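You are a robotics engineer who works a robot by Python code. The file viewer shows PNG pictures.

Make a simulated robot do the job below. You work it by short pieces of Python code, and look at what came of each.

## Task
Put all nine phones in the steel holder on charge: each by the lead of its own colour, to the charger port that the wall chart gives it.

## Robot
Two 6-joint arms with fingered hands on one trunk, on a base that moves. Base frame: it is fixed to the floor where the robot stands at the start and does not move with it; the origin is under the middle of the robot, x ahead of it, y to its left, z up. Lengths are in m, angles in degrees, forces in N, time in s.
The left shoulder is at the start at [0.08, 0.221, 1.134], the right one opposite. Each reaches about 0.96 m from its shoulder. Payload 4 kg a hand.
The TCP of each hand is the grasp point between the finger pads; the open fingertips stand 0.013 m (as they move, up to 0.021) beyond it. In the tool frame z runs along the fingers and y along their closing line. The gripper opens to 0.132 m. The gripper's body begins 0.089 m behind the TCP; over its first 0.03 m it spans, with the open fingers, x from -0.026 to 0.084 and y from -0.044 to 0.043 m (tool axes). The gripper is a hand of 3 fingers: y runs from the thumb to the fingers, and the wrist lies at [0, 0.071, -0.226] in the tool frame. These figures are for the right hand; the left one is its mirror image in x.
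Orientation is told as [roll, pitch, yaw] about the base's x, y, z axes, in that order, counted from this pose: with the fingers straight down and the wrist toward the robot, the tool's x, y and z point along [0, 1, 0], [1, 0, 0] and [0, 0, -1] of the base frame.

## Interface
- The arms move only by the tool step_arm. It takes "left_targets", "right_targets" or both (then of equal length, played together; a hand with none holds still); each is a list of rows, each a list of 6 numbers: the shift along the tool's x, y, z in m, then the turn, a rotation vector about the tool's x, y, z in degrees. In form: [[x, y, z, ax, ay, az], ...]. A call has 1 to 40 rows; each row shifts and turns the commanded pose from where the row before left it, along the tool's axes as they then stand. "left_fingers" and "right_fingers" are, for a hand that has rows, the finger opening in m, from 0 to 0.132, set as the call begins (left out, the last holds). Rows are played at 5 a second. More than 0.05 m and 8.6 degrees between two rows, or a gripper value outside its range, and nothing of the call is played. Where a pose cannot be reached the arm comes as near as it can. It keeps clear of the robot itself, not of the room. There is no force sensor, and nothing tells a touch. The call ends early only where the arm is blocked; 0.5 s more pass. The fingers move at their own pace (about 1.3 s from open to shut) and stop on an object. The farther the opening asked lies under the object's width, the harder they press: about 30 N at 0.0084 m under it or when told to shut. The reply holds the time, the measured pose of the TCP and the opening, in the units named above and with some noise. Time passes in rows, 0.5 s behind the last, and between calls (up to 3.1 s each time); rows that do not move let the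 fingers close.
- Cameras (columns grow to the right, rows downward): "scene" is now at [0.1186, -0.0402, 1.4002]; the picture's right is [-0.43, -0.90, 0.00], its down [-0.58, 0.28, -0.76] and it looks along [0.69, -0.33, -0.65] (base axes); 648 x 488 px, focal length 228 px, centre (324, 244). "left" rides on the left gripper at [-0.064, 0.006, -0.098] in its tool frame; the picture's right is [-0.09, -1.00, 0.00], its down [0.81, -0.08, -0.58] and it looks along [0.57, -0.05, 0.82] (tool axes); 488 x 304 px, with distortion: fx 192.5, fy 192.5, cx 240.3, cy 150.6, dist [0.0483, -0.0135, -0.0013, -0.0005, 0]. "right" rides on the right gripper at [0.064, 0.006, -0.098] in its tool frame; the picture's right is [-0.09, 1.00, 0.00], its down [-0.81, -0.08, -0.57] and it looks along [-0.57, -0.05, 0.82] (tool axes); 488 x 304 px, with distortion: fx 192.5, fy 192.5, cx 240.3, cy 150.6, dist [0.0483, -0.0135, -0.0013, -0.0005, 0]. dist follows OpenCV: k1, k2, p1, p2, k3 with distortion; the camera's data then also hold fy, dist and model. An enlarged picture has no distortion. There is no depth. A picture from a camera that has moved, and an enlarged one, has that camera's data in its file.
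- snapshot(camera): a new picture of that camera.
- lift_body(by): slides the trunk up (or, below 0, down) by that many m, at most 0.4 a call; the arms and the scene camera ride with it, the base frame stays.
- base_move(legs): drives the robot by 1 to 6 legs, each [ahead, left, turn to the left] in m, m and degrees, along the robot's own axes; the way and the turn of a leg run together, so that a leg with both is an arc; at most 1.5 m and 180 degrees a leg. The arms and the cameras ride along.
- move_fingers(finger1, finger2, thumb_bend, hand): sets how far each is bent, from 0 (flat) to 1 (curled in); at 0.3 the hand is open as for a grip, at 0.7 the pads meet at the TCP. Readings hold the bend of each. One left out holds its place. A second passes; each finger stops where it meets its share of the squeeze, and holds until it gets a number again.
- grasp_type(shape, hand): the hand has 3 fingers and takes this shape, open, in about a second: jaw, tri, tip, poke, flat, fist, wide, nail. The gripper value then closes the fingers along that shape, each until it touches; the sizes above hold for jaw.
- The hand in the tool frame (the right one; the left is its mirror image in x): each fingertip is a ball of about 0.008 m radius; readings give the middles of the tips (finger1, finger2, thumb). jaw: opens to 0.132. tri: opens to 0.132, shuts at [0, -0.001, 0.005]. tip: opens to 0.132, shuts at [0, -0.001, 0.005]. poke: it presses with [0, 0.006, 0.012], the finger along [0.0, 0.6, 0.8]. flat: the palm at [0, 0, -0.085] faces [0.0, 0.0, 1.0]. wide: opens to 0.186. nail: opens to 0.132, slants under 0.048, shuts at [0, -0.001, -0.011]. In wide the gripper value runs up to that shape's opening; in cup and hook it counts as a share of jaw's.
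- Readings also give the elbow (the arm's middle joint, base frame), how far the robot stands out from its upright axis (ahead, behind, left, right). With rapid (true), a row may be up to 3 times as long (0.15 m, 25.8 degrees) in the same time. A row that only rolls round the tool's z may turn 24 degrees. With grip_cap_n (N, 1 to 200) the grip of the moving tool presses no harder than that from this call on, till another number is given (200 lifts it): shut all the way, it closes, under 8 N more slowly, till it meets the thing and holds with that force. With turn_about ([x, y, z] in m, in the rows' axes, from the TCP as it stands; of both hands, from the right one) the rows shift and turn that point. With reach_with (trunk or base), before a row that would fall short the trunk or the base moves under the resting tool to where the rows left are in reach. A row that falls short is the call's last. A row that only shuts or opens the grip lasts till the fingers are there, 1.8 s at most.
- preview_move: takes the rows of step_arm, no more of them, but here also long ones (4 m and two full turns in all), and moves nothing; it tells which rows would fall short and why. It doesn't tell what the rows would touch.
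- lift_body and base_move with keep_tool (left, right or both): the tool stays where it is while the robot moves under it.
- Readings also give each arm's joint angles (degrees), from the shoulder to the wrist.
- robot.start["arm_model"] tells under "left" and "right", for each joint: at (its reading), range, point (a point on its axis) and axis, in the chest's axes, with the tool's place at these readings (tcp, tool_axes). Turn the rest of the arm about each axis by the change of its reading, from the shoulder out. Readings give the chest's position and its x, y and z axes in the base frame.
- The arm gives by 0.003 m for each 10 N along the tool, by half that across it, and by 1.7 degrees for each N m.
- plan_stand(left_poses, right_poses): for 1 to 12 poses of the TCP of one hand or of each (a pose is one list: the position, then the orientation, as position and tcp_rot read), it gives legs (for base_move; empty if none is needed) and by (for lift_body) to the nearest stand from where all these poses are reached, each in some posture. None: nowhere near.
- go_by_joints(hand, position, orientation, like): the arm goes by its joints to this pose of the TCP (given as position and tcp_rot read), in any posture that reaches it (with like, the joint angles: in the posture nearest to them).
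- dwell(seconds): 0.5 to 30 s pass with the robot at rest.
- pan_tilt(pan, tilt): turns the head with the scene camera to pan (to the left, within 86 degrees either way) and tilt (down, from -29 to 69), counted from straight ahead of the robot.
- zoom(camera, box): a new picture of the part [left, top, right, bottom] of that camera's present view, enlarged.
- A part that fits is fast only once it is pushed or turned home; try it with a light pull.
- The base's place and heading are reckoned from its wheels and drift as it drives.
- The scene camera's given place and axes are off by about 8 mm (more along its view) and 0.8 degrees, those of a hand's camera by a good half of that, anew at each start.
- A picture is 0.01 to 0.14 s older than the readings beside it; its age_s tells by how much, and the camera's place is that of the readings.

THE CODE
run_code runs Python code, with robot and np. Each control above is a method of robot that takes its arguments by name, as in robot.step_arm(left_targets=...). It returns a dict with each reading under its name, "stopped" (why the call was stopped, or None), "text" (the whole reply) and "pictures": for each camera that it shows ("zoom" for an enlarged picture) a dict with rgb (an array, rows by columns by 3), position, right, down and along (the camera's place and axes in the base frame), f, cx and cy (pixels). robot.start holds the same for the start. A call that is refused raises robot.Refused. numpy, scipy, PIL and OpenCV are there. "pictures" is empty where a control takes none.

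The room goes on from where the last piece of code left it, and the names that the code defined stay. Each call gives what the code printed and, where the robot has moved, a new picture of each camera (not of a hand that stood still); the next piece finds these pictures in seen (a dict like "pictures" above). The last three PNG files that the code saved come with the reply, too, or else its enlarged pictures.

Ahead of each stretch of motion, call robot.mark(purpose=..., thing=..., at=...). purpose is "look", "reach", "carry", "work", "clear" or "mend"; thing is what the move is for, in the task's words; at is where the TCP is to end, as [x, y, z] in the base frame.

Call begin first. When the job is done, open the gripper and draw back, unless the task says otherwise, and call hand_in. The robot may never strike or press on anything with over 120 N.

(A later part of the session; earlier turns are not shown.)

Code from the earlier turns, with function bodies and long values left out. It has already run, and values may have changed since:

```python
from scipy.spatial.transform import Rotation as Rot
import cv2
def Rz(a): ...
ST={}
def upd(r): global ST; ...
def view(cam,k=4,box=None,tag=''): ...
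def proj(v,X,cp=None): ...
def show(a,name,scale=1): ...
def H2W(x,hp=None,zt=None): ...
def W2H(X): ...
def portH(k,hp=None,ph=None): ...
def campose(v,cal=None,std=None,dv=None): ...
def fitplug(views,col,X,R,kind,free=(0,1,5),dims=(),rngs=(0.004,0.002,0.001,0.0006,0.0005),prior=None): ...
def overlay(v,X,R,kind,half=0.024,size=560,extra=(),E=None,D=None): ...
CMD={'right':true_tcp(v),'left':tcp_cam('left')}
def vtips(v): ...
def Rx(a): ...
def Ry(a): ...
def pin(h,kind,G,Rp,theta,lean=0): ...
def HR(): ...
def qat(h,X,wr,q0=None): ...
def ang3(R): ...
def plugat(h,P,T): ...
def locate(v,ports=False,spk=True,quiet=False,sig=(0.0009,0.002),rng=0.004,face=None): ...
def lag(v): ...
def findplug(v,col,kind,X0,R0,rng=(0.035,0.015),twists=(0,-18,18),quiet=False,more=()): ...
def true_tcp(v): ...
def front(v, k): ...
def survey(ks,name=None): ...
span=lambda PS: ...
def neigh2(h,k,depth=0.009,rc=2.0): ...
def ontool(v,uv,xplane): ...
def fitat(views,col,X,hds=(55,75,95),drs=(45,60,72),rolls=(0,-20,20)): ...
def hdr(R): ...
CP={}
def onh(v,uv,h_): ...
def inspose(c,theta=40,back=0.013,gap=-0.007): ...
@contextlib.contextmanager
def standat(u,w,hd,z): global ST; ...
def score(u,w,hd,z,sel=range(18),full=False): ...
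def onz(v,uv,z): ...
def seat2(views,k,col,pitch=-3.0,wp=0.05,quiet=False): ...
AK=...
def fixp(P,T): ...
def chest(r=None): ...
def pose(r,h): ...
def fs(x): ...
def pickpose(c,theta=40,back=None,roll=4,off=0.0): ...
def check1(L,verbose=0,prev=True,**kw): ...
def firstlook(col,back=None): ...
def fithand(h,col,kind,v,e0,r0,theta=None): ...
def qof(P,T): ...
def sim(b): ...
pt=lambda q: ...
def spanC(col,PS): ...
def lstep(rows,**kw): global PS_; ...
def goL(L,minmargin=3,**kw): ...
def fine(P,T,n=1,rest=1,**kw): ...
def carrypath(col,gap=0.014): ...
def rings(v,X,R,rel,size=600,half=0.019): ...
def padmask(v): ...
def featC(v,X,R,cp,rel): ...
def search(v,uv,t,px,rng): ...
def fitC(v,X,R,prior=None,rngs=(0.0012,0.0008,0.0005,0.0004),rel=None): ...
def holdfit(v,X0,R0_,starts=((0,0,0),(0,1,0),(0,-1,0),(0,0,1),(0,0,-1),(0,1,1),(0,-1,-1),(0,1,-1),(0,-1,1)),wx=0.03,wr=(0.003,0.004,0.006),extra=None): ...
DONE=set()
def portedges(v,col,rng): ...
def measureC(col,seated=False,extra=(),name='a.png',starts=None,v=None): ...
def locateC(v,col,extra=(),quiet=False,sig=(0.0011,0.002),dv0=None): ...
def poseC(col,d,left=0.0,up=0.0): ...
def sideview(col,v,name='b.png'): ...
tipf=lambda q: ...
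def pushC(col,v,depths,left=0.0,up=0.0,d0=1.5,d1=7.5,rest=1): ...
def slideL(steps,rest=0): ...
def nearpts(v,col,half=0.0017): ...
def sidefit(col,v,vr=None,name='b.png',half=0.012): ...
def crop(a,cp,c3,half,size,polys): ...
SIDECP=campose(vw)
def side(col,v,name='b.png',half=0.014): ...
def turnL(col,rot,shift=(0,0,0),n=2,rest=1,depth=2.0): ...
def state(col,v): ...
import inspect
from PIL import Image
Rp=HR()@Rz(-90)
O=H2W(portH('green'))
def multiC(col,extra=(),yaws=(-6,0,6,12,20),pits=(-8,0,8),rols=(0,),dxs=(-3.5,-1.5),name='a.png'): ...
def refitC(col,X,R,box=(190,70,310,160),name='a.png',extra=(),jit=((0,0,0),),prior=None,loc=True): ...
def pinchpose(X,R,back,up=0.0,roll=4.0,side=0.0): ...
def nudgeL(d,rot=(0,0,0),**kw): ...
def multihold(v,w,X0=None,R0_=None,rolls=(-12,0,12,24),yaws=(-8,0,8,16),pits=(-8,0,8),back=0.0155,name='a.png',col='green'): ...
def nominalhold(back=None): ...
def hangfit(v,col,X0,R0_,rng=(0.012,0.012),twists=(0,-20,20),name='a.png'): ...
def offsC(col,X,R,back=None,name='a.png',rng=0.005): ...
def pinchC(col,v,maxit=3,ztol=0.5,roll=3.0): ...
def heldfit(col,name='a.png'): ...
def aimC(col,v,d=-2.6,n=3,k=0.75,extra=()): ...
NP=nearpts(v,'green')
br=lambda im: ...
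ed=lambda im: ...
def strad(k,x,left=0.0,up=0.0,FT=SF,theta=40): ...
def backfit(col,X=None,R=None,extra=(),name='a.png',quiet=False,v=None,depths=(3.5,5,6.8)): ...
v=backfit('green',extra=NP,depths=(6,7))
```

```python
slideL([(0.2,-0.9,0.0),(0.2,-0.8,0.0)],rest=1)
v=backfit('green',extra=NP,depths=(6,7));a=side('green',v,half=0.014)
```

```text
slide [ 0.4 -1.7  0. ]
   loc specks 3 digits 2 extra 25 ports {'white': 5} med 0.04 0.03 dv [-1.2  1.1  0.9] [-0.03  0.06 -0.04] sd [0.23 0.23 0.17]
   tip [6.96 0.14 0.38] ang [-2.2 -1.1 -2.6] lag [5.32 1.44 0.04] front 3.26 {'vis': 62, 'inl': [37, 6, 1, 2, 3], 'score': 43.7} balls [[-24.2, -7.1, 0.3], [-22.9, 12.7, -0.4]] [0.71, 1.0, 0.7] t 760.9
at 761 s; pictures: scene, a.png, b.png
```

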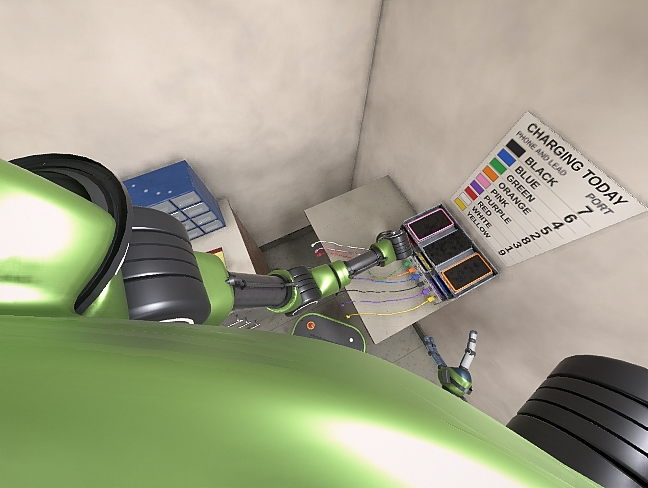

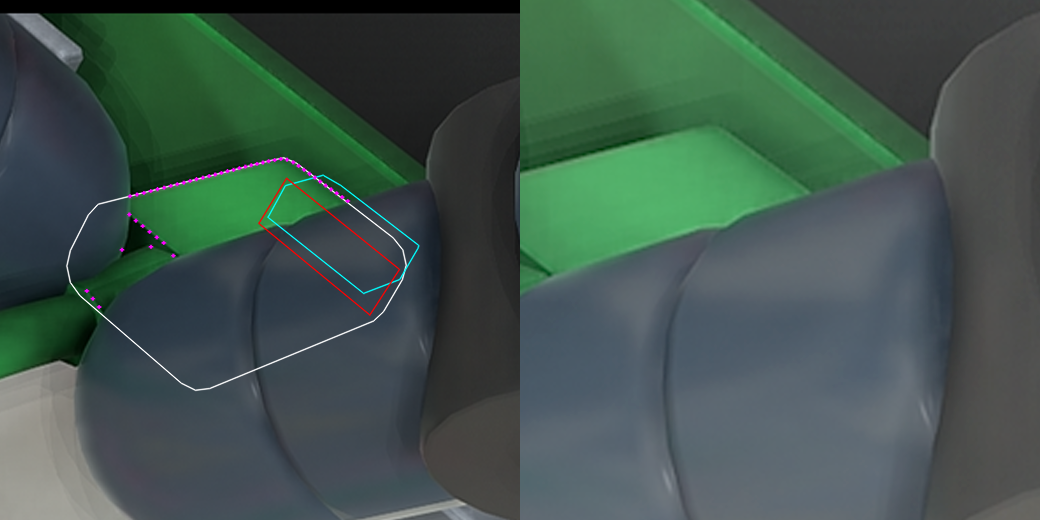

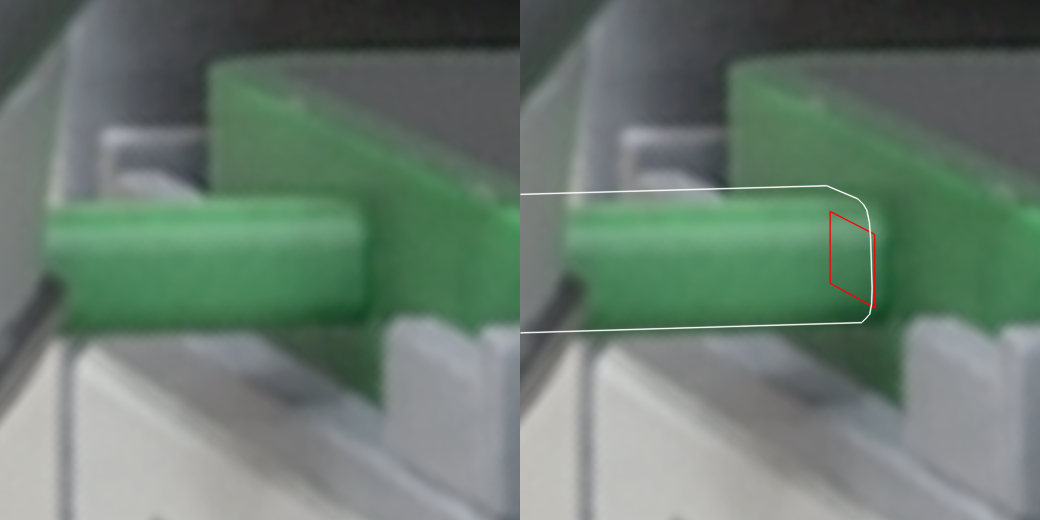

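```python
slideL([(-2.4,-0.5,0.0),(-2.4,-0.5,0.0),(-2.4,-0.3,0.0)],rest=0)
upd(robot.move_fingers(finger1=0.675,thumb_bend=0.695,hand='left'))
print(ST['left_bend'],ST['left_gripper_width'],ST['left_fingertips'])
v=backfit('green',extra=NP,depths=(6,7));a=side('green',v,half=0.014)
print(W2H(H2W(portH('p4'))),AK)
```

```text
slide [-7.2 -1.3  0. ]
[0.67, 1.0, 0.69] 0.0129 [[-0.0124, 0.013, 0.0048], [0.0117, -0.0216, -0.044], [0.0002, -0.0114, 0.005]]
   loc specks 2 digits 2 extra 26 ports {'white': 5} med 0.04 0.02 dv [-2.1  0.3  0.9] [-0.   -0.01 -0.01] sd [0.23 0.23 0.17]
   tip [ 7.1  -0.64  0.35] ang [-2.2 -1.7  0.6] lag [ 0.04 -0.55 -0.32] front 3.22 {'vis': 129, 'inl': [63, 15, 10, 13, 12], 'score': 87.0} balls [[-22.9, -12.7, 3.3], [-26.5, 14.2, -0.8]] [0.67, 1.0, 0.69] t 763.3
[0.033 0.    0.028] [('p1', 'white'), ('p2', 'pink'), ('p3', 'red'), ('p4', 'green'), ('p5', 'orange'), ('p6', 'blue'), ('p7', 'black'), ('p8', 'purple'), ('p9', 'yellow')]
at 763 s; pictures: scene, left, a.png, b.png
```

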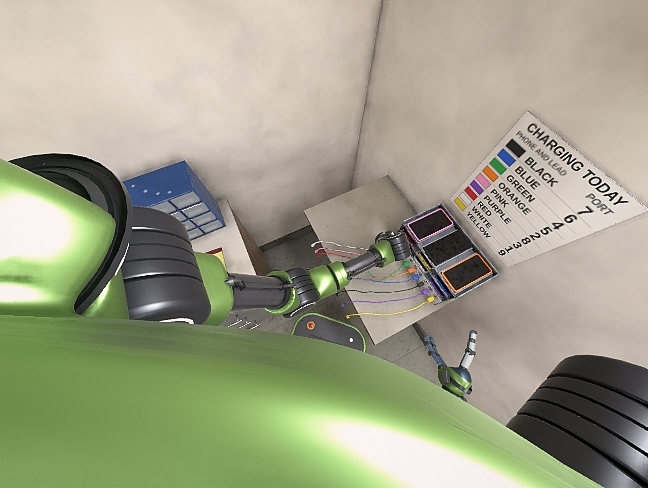

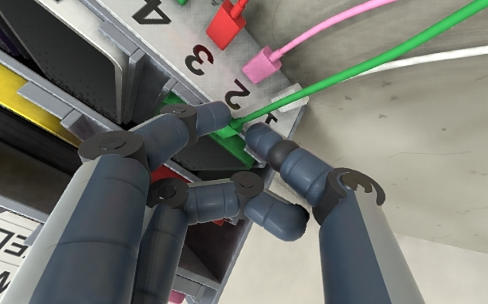

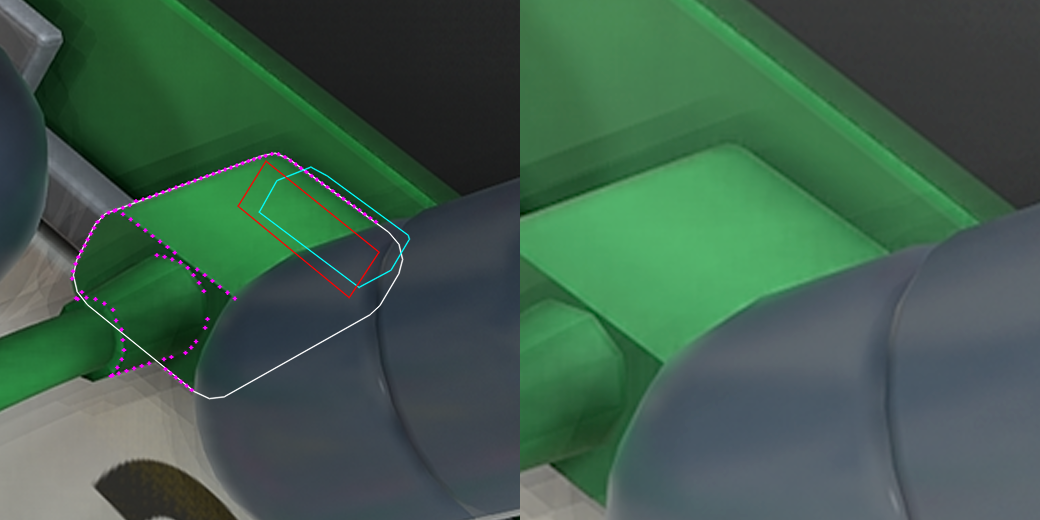

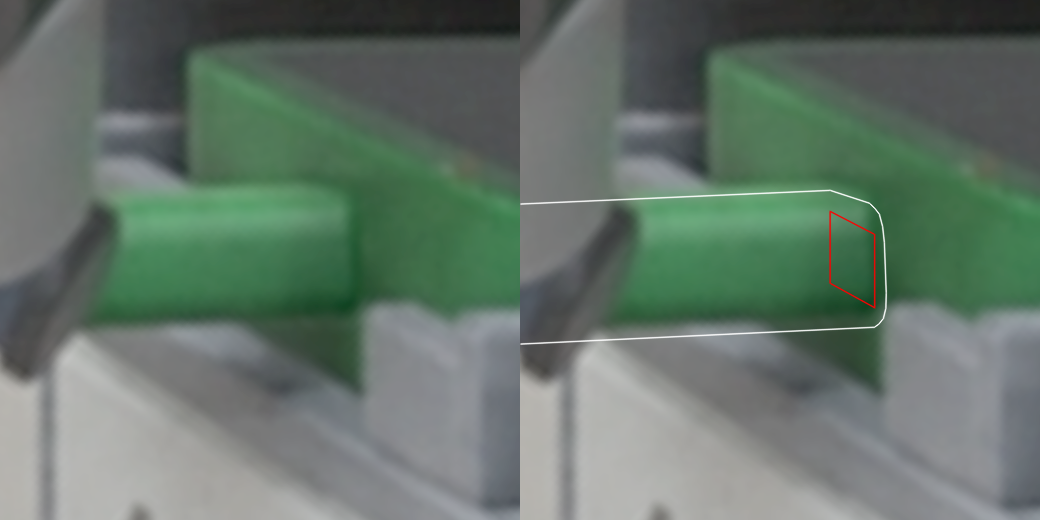

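```python
DONE.add('green');XC={'green':v['plug']}
CMD['left']=true_tcp(v)
SFA=((0.012,0.0095,0.0048),(0,-0.008,0.0042))
L=[strad('green',-31,0.5,15,SFA),strad('green',-35,-28,12,SFA),strad('p4',-35,10,36,SFA),strad('p4',-33.5,0,12,SFA)]
PS=check1(L,v=0.016,w=6,mode='hyb')
ft=np.array(ST['left_fingertips'])
for P,T in PS: print(((P+ft[[0,2]]@T.T-O)@Rp*1000).round(0).tolist())
robot.mark(purpose='reach',thing='green lead, charger-end plug (to press it square again)',at=L[-1][0].round(3).tolist())
goL(L,v=0.016,w=6,mode='hyb')
v=view('left',4,[28,0,428,290],'left p4');im=v['rgb'][::-1,::-1];Image.fromarray(im).save('a.png')
```

```text
left 10 rows margin 35 jump 3 {'wall': (207, 0), 'holder': (12, 0), 'table': (39, 9), 'desk': (330, 2), 'body': (199, 5)} right arm 204 end q [-53.  16.  60. -35. -69. -27.]
[[-26.0, -13.0, 9.0], [-28.0, 14.0, 6.0]]
[[-30.0, -13.0, 16.0], [-32.0, 14.0, 13.0]]
[[-33.0, -24.0, 15.0], [-35.0, 3.0, 12.0]]
[[-34.0, -42.0, 13.0], [-36.0, -15.0, 10.0]]
[[-36.0, -55.0, 7.0], [-38.0, -27.0, 4.0]]
[[-37.0, -66.0, -3.0], [-39.0, -39.0, -6.0]]
[[-37.0, -75.0, -15.0], [-39.0, -48.0, -18.0]]
[[-36.0, -81.0, -26.0], [-38.0, -54.0, -29.0]]
[[-36.0, -84.0, -34.0], [-38.0, -57.0, -37.0]]
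[[-36.0, -85.0, -38.0], [-38.0, -58.0, -41.0]]
at 766 s; pictures: scene, left, a.png
```

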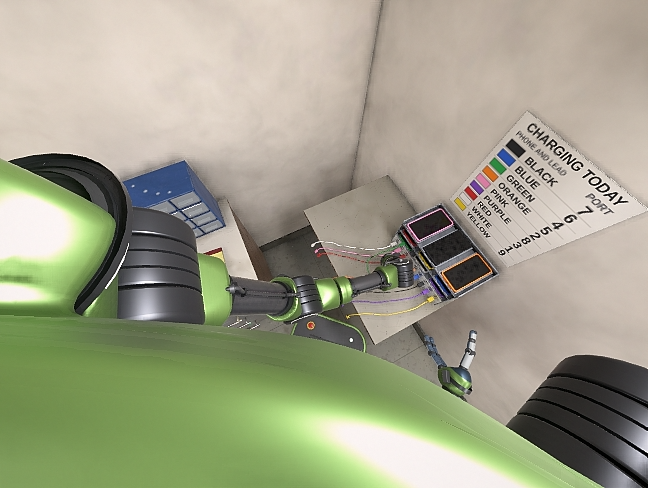

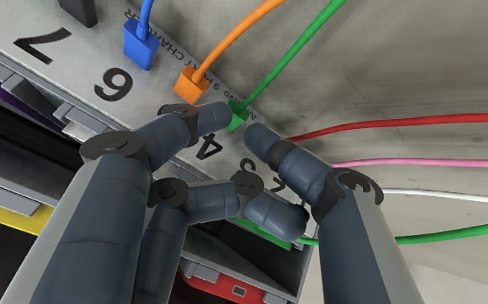

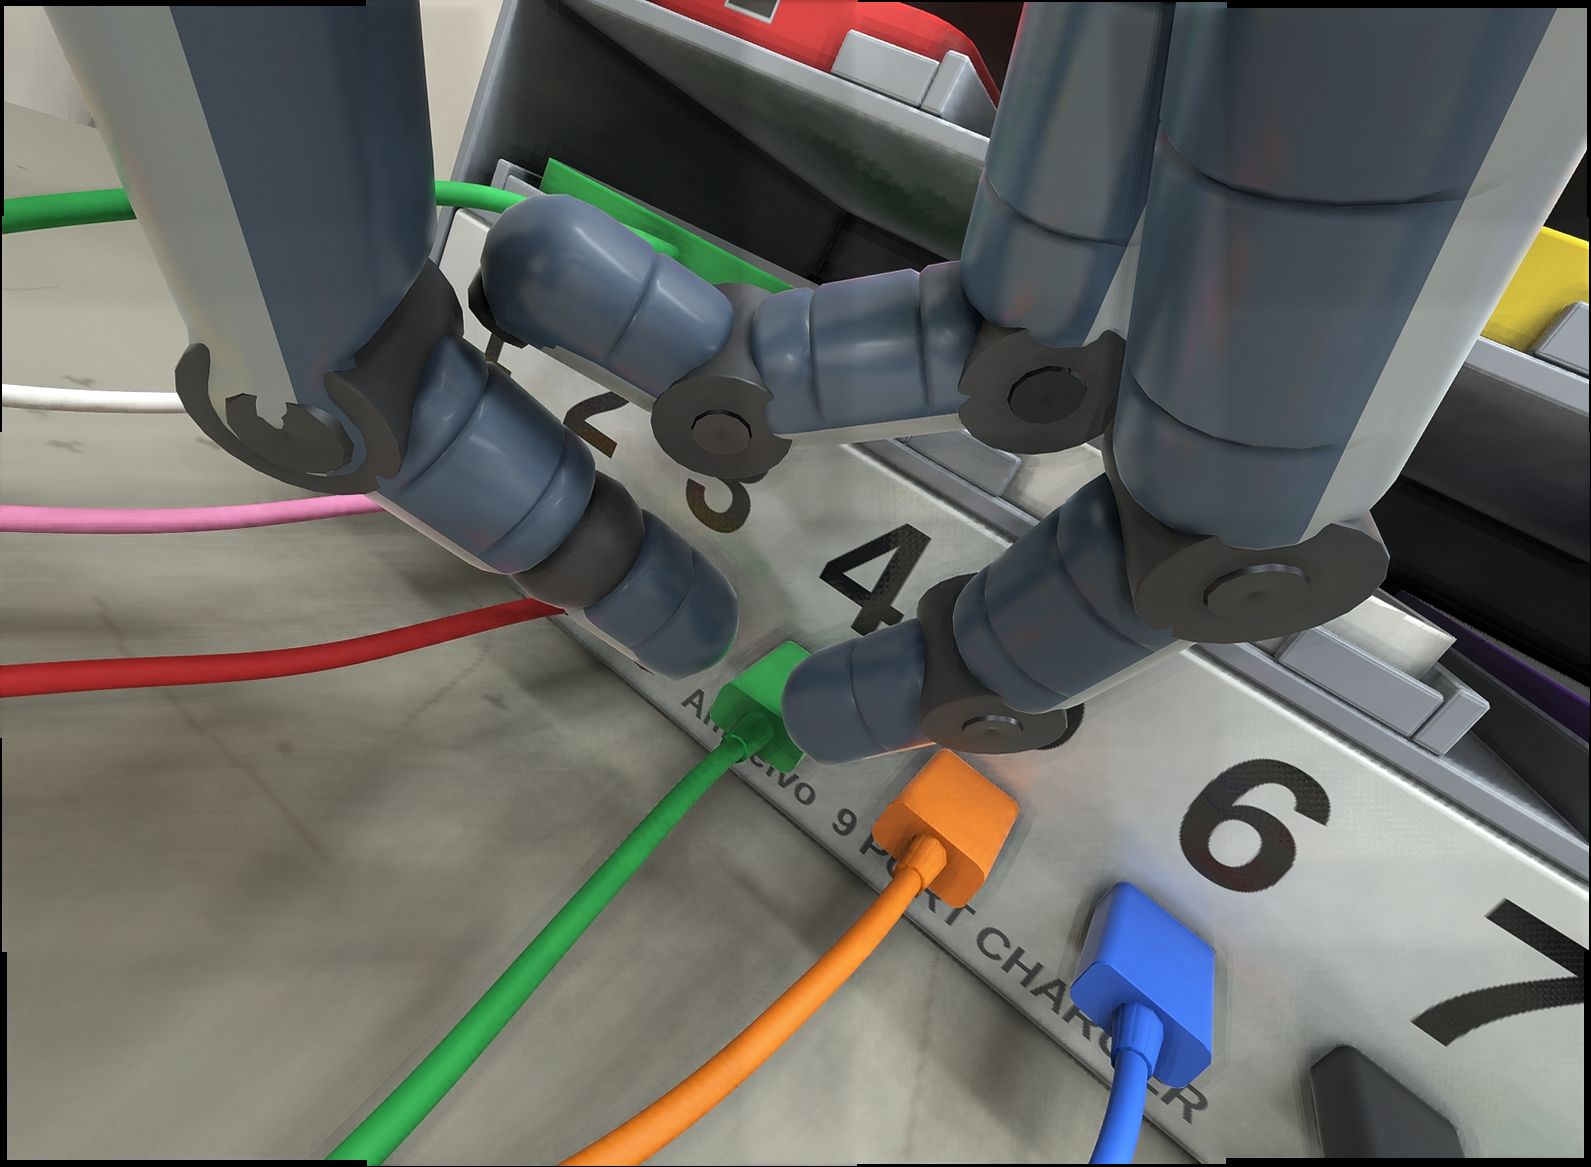

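```python
P,T=locateC(v,'white')
for k,col in (('p4','green'),('p5','orange'),('p6','blue')):
    X,R,g_=seat2([v],k,col)
    if k=='p4': XA,RA=X,R;v['plug']=(X,R);E4=fitplug.E[0];print('front',front(v,'p4'))
O4=H2W(portH('p4'))
print('lag',lag(v),'balls',((vtips(v)-O4)@Rp*1000).round(1)[[0,2]].tolist(),'shut',((P+np.array(SFA)*[-1,1,1]@T.T-O4)@Rp*1000).round(1).tolist())
show(overlay(v,XA,RA,'A',half=0.025,size=600,E=E4),'a.png')
c3=H2W(portH('p4')+[0,0.008,0]);d=(c3-SIDECP[0])@SIDECP[1];c_=np.array([240.3,150.6])+192.5*d[:2]/d[2]
a=view('right',6,(c_[0]-40,c_[1]-25,c_[0]+40,c_[1]+25),'side');show(crop(a,SIDECP,c3,0.035,700,[]),'b.png')
```

```text
loc specks 1 digits 2 extra 0 ports {'red': 17} med 0.18 0.05 dv [-1.5  2.4 -0.1] [ 0.06 -0.04 -0.08] sd [0.3  0.33 0.19]
  seat p4 green gap/left/up [ 0.37 -0.38 -0.06] [-1.  -2.9  4.5] {'n': 65, 'tot': 65, 'inl': 60, 'med': 0.041}
front 3.67
  seat p5 orange gap/left/up [ 0.3  -0.11  0.29] [ 1.5 -0.3 -0.5] {'n': 120, 'tot': 120, 'inl': 113, 'med': 0.026}
  seat p6 blue gap/left/up [-0.4   0.   -0.09] [ 1.9 -1.  -2.1] {'n': 138, 'tot': 172, 'inl': 124, 'med': 0.021}
lag [-1.31 -1.02 -0.13] balls [[-30.9, -12.7, 13.3], [-33.0, 13.6, 10.8]] shut [[-32.1, -9.6, 12.2], [-32.2, 11.6, 12.1]]
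at 766 s; pictures: a.png, b.png
```

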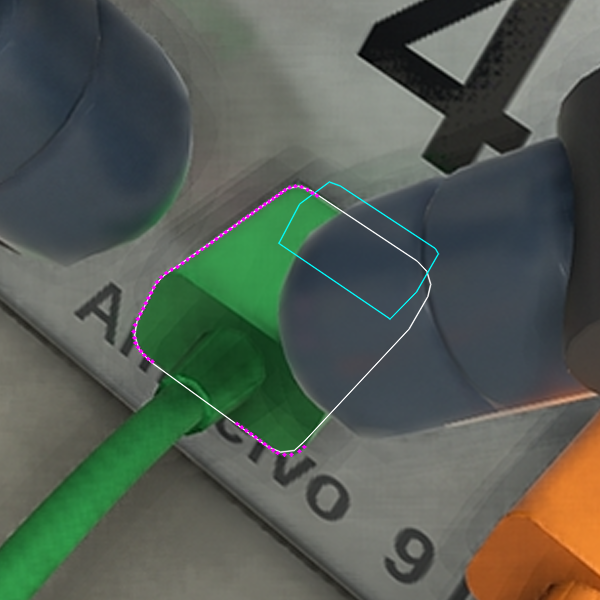

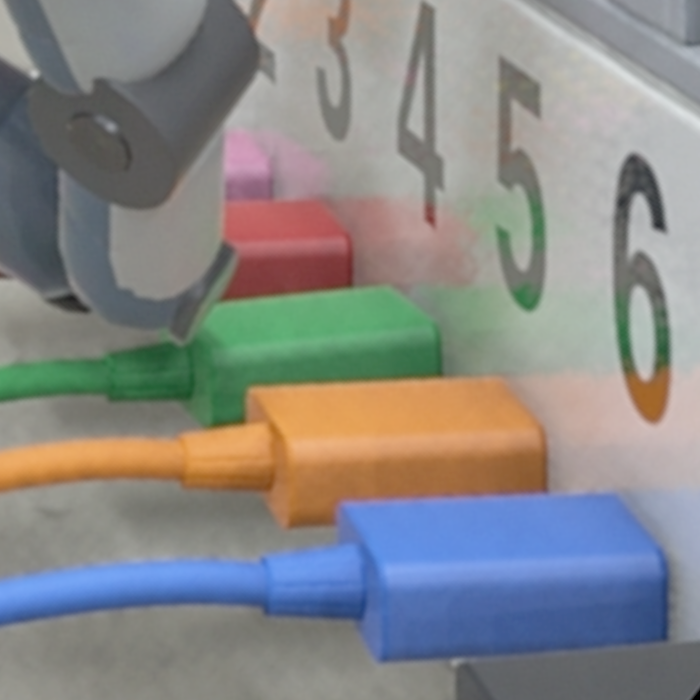

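```python
CMD['left']=true_tcp(v);P1,T1=strad('p4',-32.8,-2.3,-1.4,SFA)
fine(P1,T1,n=3,rest=1)
def lookA(name='a.png'):
    v=view('left',4,[28,0,428,290],'left p4');P,T=locateC(v,'white',NA,quiet=True);O4=H2W(portH('p4'))
    res=[]
    for yaw in (4,1,-2):
        def pr(X,R):
            m=X+R[:,0]*((O4-X)@Rp[:,0])/(R[:,0]@Rp[:,0]);a=np.degrees(Rot.from_matrix(Rp.T@R).as_rotvec())
            return np.r_[np.full(60,(m-O4)[2]*1000*0.1),np.full(60,(m-O4)@Rp[:,1]*1000*0.05),np.full(30,(a[1]+1.5)*0.01),np.full(30,a[0]*0.02)]
        try:
            X,R,D_,info=fitplug([v],'green',O4,Rp@Rz(yaw)@Ry(-2),'A',free=range(6),rngs=(0.002,0.001,0.0006),prior=pr);res.append((info['inl'],X,R,info,fitplug.E[0]))
        except Exception as e: print(e)
    _,X,R,info,E=max(res,key=lambda a:a[0]);v['plug']=(X,R);v['lag']=lag(v)
    print('  gap/left/up',((X-O4)@Rp*1000*[-1,1,1]).round(2),np.degrees(Rot.from_matrix(Rp.T@R).as_rotvec()).round(1),'front',front(v,'p4'),info,'lag',v['lag'],'balls',((vtips(v)-O4)@Rp*1000).round(1)[[0,2]].tolist(),'shut',((P+np.array(SFA)*[-1,1,1]@T.T-O4)@Rp*1000).round(1).tolist(),v['sd'].round(2),ST['t'])
    a=view('right',6,(c_[0]-40,c_[1]-25,c_[0]+40,c_[1]+25),'side')
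    show(np.hstack([overlay(v,X,R,'A',half=0.022,size=560,E=E),crop(a,SIDECP,c3,0.028,560,[])]),name);return v
NA=()
v=lookA()
```

```text
gap/left/up [ 1.29 -0.42 -0.  ] [ 0.2 -1.4  5.3] front 3.53 {'n': 55, 'tot': 55, 'inl': 53, 'med': 0.012} lag [ 0.09  0.85 -0.48] balls [[-31.7, -16.9, 0.2], [-33.7, 9.5, -2.2]] shut [[-32.9, -13.7, -1.0], [-32.9, 7.5, -0.9]] [0.33 0.31 0.62] 767.0
at 767 s; pictures: scene, left, a.png
```

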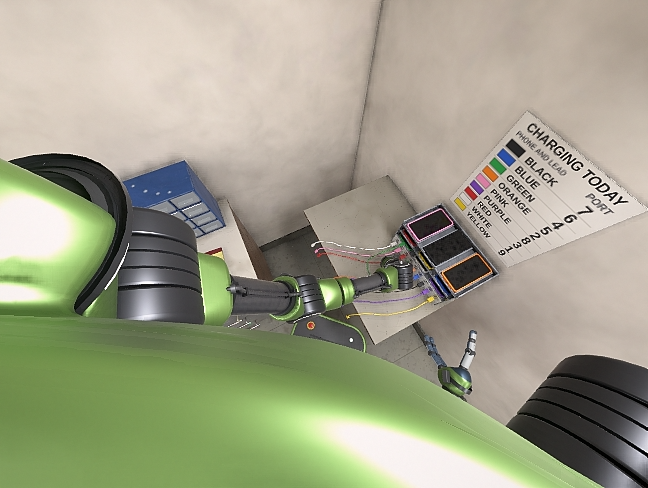

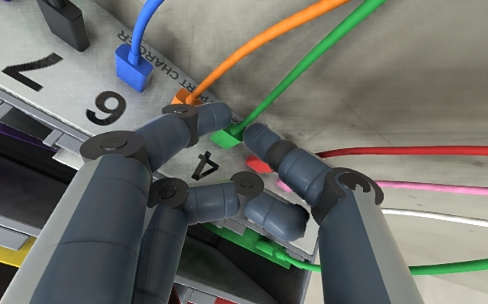

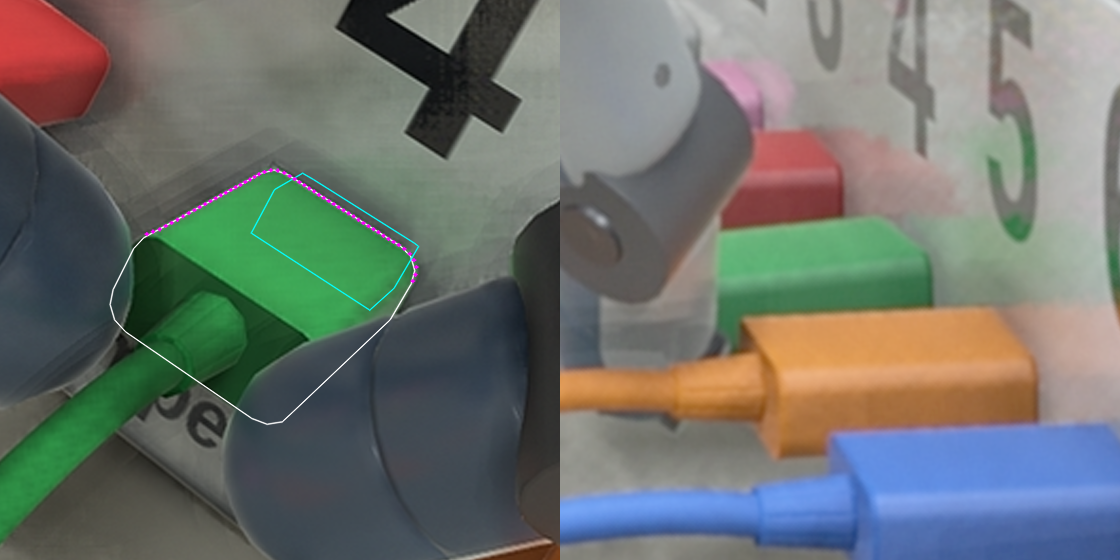

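```python
upd(robot.move_fingers(finger1=0.695,thumb_bend=0.71,hand='left'));print(ST['left_bend'],ST['left_gripper_width'],ST['left_fingertips'])
robot.mark(purpose='work',thing='green lead, charger-end plug pressed home in port 4',at=(true_tcp(v)[0]+Rp[:,0]*0.003).round(3).tolist())
slideL([(1.4,0.2,0.2),(1.6,0.6,0.6),(1.6,0.7,0.6),(1.5,0.6,0.5),(1.2,0.4,0.3)],rest=1)
v=lookA()
```

```text
[0.69, 1.0, 0.71] 0.0062 [[-0.0123, 0.0098, 0.0055], [0.0117, -0.0216, -0.044], [0.0003, -0.0075, 0.0028]]
slide [7.3 2.5 2.2]
  gap/left/up [ 1.3  -0.15 -0.05] [ 0.1 -1.7  2.6] front 3.45 {'n': 42, 'tot': 42, 'inl': 42, 'med': 0.007} lag [5.29 0.79 2.08] balls [[-31.5, -11.1, -1.3], [-31.3, 9.8, 0.2]] shut [[-30.9, -11.2, -1.3], [-30.8, 10.0, -1.3]] [0.29 0.3  0.54] 769.6
at 770 s; pictures: scene, left, a.png
```

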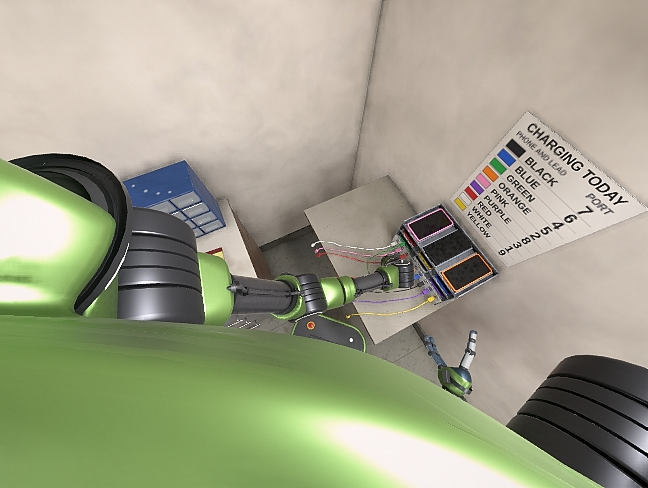

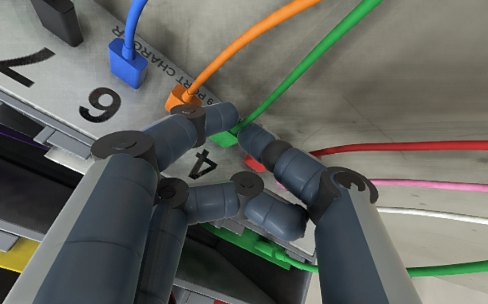

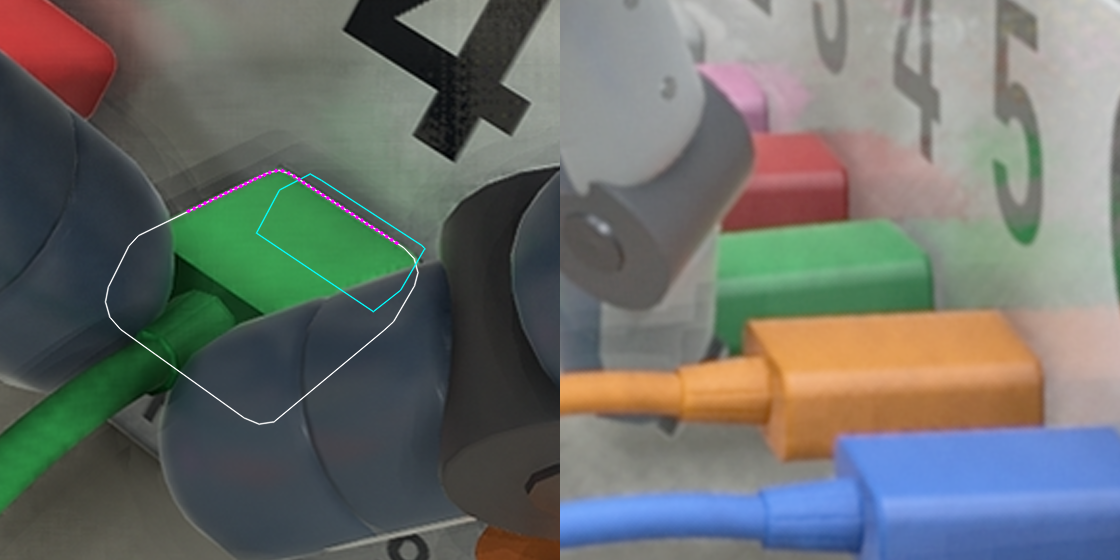

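```python
slideL([(1.4,0.5,0.4),(1.4,0.4,0.4)],rest=1)
v=lookA()
```

```text
slide [2.8 0.9 0.8]
  gap/left/up [0.8  0.1  0.03] [-1.7  0.2  1.4] front 3.77 {'n': 40, 'tot': 40, 'inl': 40, 'med': 0.016} lag [7.48 1.07 1.68] balls [[-30.9, -10.5, -0.1], [-29.0, 10.4, -0.3]] shut [[-30.4, -10.6, -0.1], [-30.2, 10.7, -0.1]] [0.3  0.3  0.53] 770.5
at 771 s; pictures: scene, a.png
```

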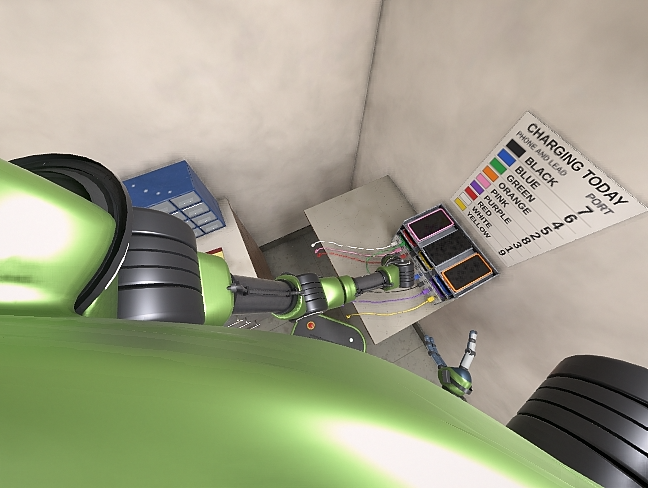

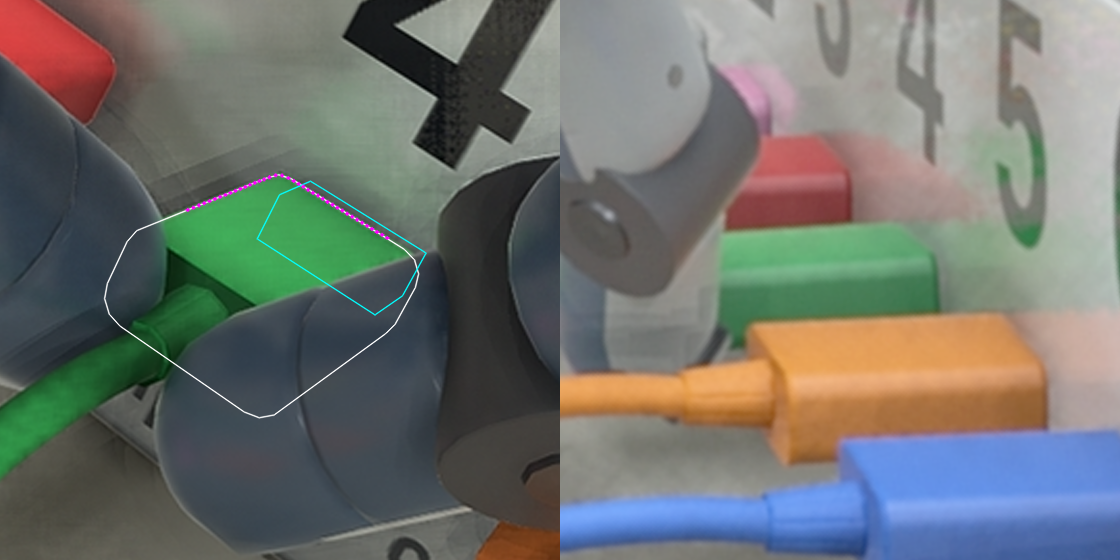

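```python
def sideA(ks=range(2,10),name='a.png'):
    pts=np.array([H2W(portH(f'p{i}')+[-0.0079,0,0]) for i in ks]);d=(pts-SIDECP[0])@SIDECP[1];cc=np.array([240.3,150.6])+192.5*d[:,:2]/d[:,2:]
    lo,hi=cc.min(0)-25,cc.max(0)+25;a=view('right',6,(lo[0],lo[1],hi[0],hi[1]),'side A');ims=[];out=[]
    for i,p in zip(ks,pts):
        # strip on the plug's right side face: w from +6 to -3 mm
        ws=np.arange(0.007,-0.004,-0.00005);hs=np.arange(0.005,-0.005,-0.00005)
        G=p+ws[None,:,None]*HR()[:,1]+hs[:,None,None]*np.array([0,0,1.]);uv=proj(a,G.reshape(-1,3),SIDECP).reshape(len(hs),len(ws),2).astype(np.float32)-0.5
        im=cv2.remap(a['rgb'],uv[...,0],uv[...,1],cv2.INTER_CUBIC);pr=im[85:125].astype(float).mean(0);g=np.linalg.norm(np.gradient(cv2.GaussianBlur(pr[None],(0,0),2)[0],axis=0),axis=1);j=np.argmax(g[80:200])+80
        out.append(ws[j]*1000);im=im.copy();im[:20,j]=(255,0,0);im[-20:,j]=(255,0,0);ims.append(im)
    print(dict(zip(ks,np.round(out,2))));show(np.vstack([np.hstack(ims[:4]),np.hstack(ims[4:8])]),name,1.3);return np.array(out)
sideA()
```

```text
{2: np.float64(0.05), 3: np.float64(-0.25), 4: np.float64(0.0), 5: np.float64(-0.1), 6: np.float64(0.55), 7: np.float64(-0.1), 8: np.float64(0.1), 9: np.float64(-0.2)}
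at 771 s; pictures: a.png
```

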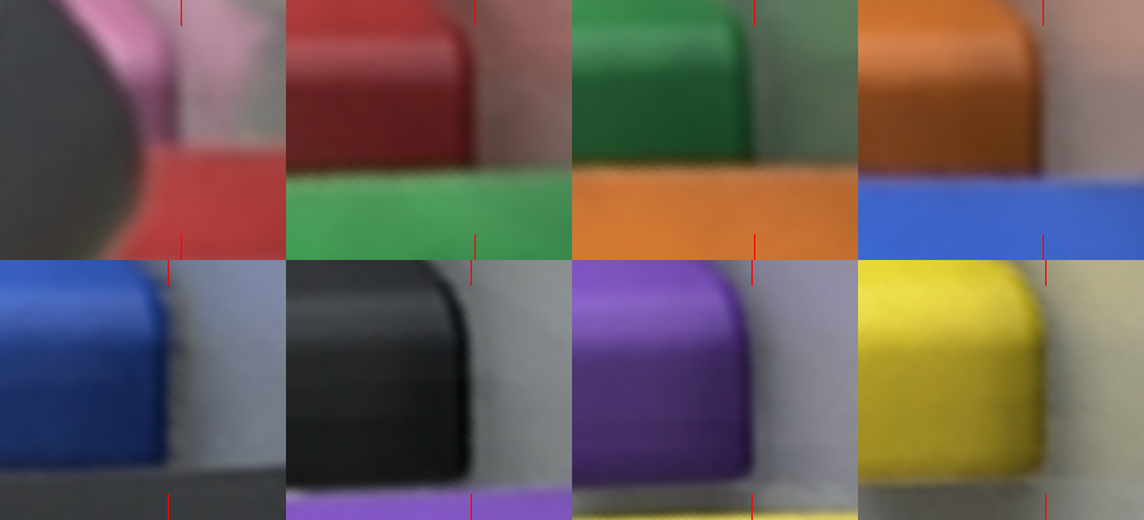

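```python
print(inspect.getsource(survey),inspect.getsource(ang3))
def surveyC(cols,name='a.png',update=False,rng=(0.02,0.03)):
    sv=view('scene',6,(300,225,450,325),'scene survey');locate(sv,ports=True,spk=False,sig=(0.002,0.002));ims=[];out={}
    for c in cols:
        X0,R0_=CP[c]
        try:
            X,R=findplug(sv,c,'C',X0,R0_,rng=rng,twists=(0,),quiet=True);out[c]=(X,R)
            cp=campose(sv);d=(X0-cp[0])/np.linalg.norm(X0-cp[0]);dX=X-X0;dX-=d*(dX@d)
            print(c,'was',W2H(X0).round(3),'now',W2H(X).round(3),'shift across the view',(dX@HR()*1000).round(1),'turn',np.degrees(Rot.from_matrix(R0_.T@R).as_rotvec()).round(0))
            ims.append(overlay(sv,X0,R0_,'C',half=0.05,size=300))
        except Exception as e: print(c,e)
    while len(ims)%4: ims.append(ims[0]*0)
    show(np.vstack([np.hstack(ims[i:i+4]) for i in range(0,len(ims),4)]),name);show(sv['rgb'],'b.png');return sv,out
sv,out=surveyC(['white','pink','red','orange','blue','black','purple','yellow'])
```

```text
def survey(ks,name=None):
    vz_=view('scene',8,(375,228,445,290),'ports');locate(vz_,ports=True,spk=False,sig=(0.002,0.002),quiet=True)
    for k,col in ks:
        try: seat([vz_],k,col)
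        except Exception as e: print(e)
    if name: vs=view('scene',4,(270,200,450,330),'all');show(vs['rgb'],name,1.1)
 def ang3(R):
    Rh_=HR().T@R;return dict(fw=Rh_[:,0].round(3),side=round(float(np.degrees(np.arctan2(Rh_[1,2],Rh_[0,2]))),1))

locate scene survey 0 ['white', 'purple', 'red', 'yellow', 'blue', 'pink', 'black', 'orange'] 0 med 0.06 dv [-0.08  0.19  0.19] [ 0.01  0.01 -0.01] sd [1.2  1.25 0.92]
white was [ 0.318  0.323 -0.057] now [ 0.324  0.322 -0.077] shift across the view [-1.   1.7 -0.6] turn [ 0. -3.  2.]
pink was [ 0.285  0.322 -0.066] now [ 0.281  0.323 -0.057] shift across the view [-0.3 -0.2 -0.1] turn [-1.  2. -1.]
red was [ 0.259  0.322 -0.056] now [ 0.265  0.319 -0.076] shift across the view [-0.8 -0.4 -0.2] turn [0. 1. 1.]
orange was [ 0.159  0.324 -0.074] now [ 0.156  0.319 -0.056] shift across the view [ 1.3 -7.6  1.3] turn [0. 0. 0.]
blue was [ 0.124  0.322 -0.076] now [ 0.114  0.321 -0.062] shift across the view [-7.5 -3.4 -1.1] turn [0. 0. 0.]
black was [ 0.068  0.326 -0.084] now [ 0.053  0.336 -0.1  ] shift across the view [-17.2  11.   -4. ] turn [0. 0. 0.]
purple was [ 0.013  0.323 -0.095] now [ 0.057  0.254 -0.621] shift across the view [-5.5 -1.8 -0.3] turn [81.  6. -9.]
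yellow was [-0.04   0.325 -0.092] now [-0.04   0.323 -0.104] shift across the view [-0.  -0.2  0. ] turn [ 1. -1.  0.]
at 771 s; pictures: a.png, b.png
```

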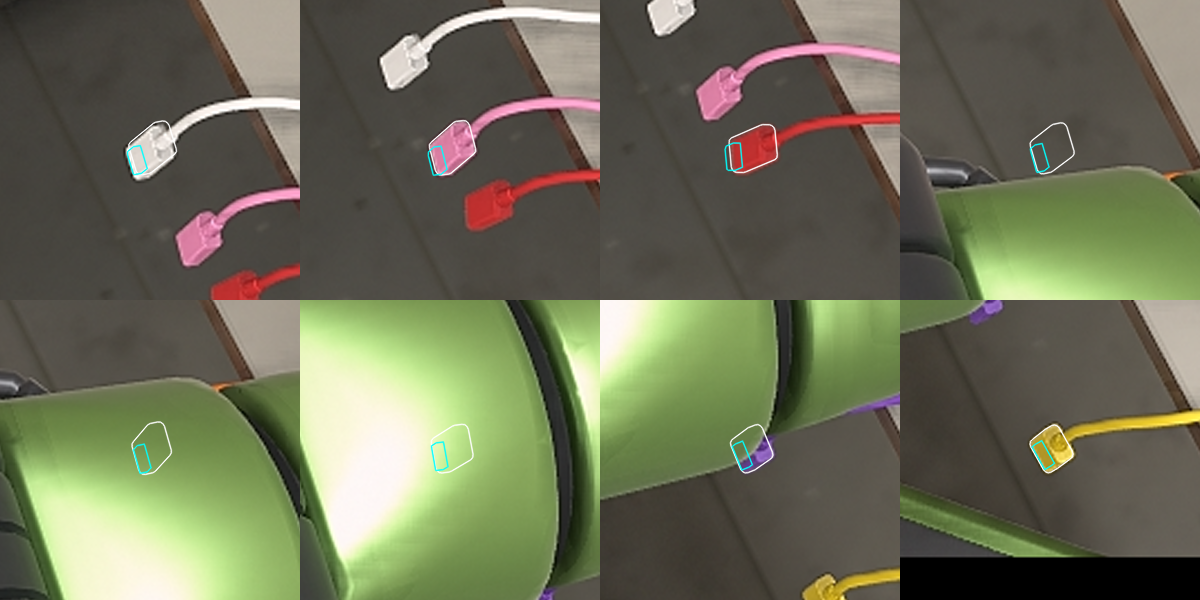

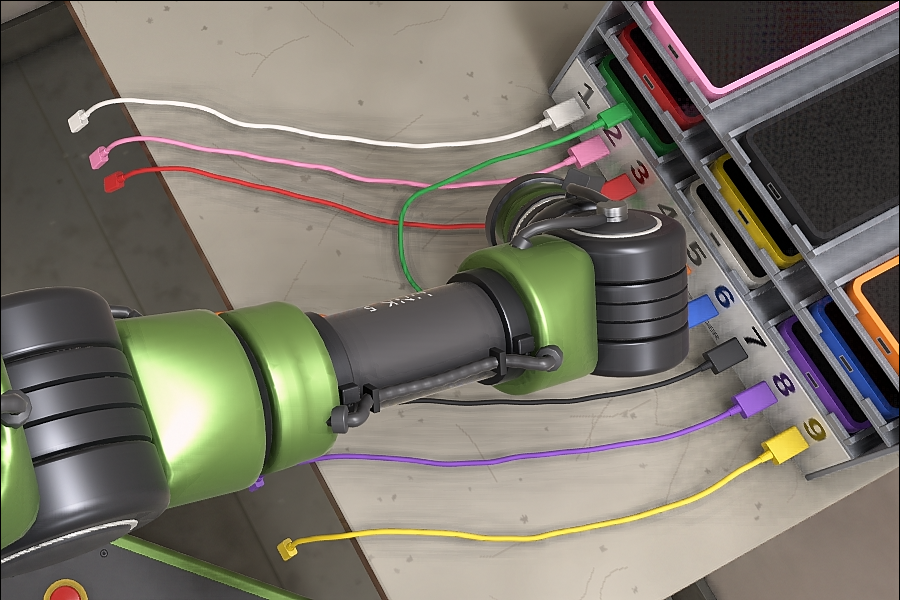

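```python
BK=0.0132;E1=2.0;Z0=-0.55
def pickpose(c,theta=40,back=None,roll=3,off=0.0):
    X,R=CP[c];Rg=R@Rx(roll);P,T=pin('left','C',X-Rg@np.array([(back or BK)*1000,E1,Z0-0.31*E1])/1000,Rg,theta);return P-T[:,2]*off,T
def topick(col,first,off=0.04):
    """from the pose 'first' (clear of the holder) over the table to just above the hanging plug"""
    nominalhold();pre=pickpose(col,off=off);q0=qof(*first);q1=qof(*pre);x0=W2H(plugat('left',*first)[0]);x1=W2H(plugat('left',*pre)[0])
    mid=lambda X,f:qat('left',X,(q0+(q1-q0)*f)[3:],list((q0+(q1-q0)*f)[:3]))
    return [first,mid((x0[0]*0.55+x1[0]*0.45,0.205,max(0.105,x0[2]-0.01)),0.5),mid((x0[0]*0.08+x1[0]*0.92,0.315,0.05),0.88),pre]
robot.mark(purpose='clear',thing='green lead, charger-end plug',at=(CMD['left'][0]-Rp[:,0]*0.012).round(3).tolist())
slideL([(-2.5,0.2,-0.5),(-2.8,-0.2,-0.6),(-3.0,-0.3,-0.5),(-3.0,0,0)],rest=0)
v=lookA(name='b.png');sideA()
CMD['left']=true_tcp(v)
L=[strad('p4',-37,0,16,SFA)]+topick('white',strad('p4',-75,15,70,SFA))
PS=check1(L,v=0.03,w=7,mode='hyb',verbose=3)
```

```text
slide [-11.3  -0.3  -1.6]
  gap/left/up [0.11 0.13 0.02] [-1.  -0.4  0.5] front 4.02 {'n': 48, 'tot': 48, 'inl': 48, 'med': 0.009} lag [1.57 0.47 0.41] balls [[-34.4, -11.6, -0.4], [-36.9, 10.1, 1.6]] shut [[-35.7, -10.3, -0.4], [-35.6, 11.0, -0.4]] [0.33 0.33 0.64] 771.8
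{2: np.float64(0.8), 3: np.float64(0.55), 4: np.float64(0.5), 5: np.float64(0.7), 6: np.float64(1.35), 7: np.float64(0.7), 8: np.float64(0.85), 9: np.float64(0.5)}
  left 30 rows margin 20 jump 10 {'wall': (221, 0), 'holder': (26, 0), 'table': (36, 0), 'desk': (141, 29), 'body': (81, 18)} right arm 204 end q [ 20.   1.  68.  44. -95.  24.]
     0 [0.037 0.035 0.043] [-53.  16.  60. -35. -69. -26.]
     3 [0.051 0.072 0.104] [-51.   6.  82. -33. -79. -35.]
     6 [0.077 0.111 0.105] [-47.   1.  90. -26. -83. -31.]
     9 [0.11  0.148 0.105] [-39.  -5.  96. -14. -85. -22.]
     12 [0.146 0.183 0.105] [-30.  -9. 101.  -1. -86. -11.]
     15 [0.183 0.218 0.104] [-20. -12. 103.   9. -88.  -3.]
     18 [0.226 0.253 0.094] [ -9. -12. 102.  19. -90.   4.]
     21 [0.269 0.287 0.074] [  2. -11.  97.  27. -91.  10.]
     24 [0.296 0.315 0.05 ] [ 12.  -8.  90.  35. -93.  17.]
     27 [0.309 0.337 0.007] [ 19.  -2.  75.  43. -94.  22.]
at 772 s; pictures: scene, left, b.png, a.png
```

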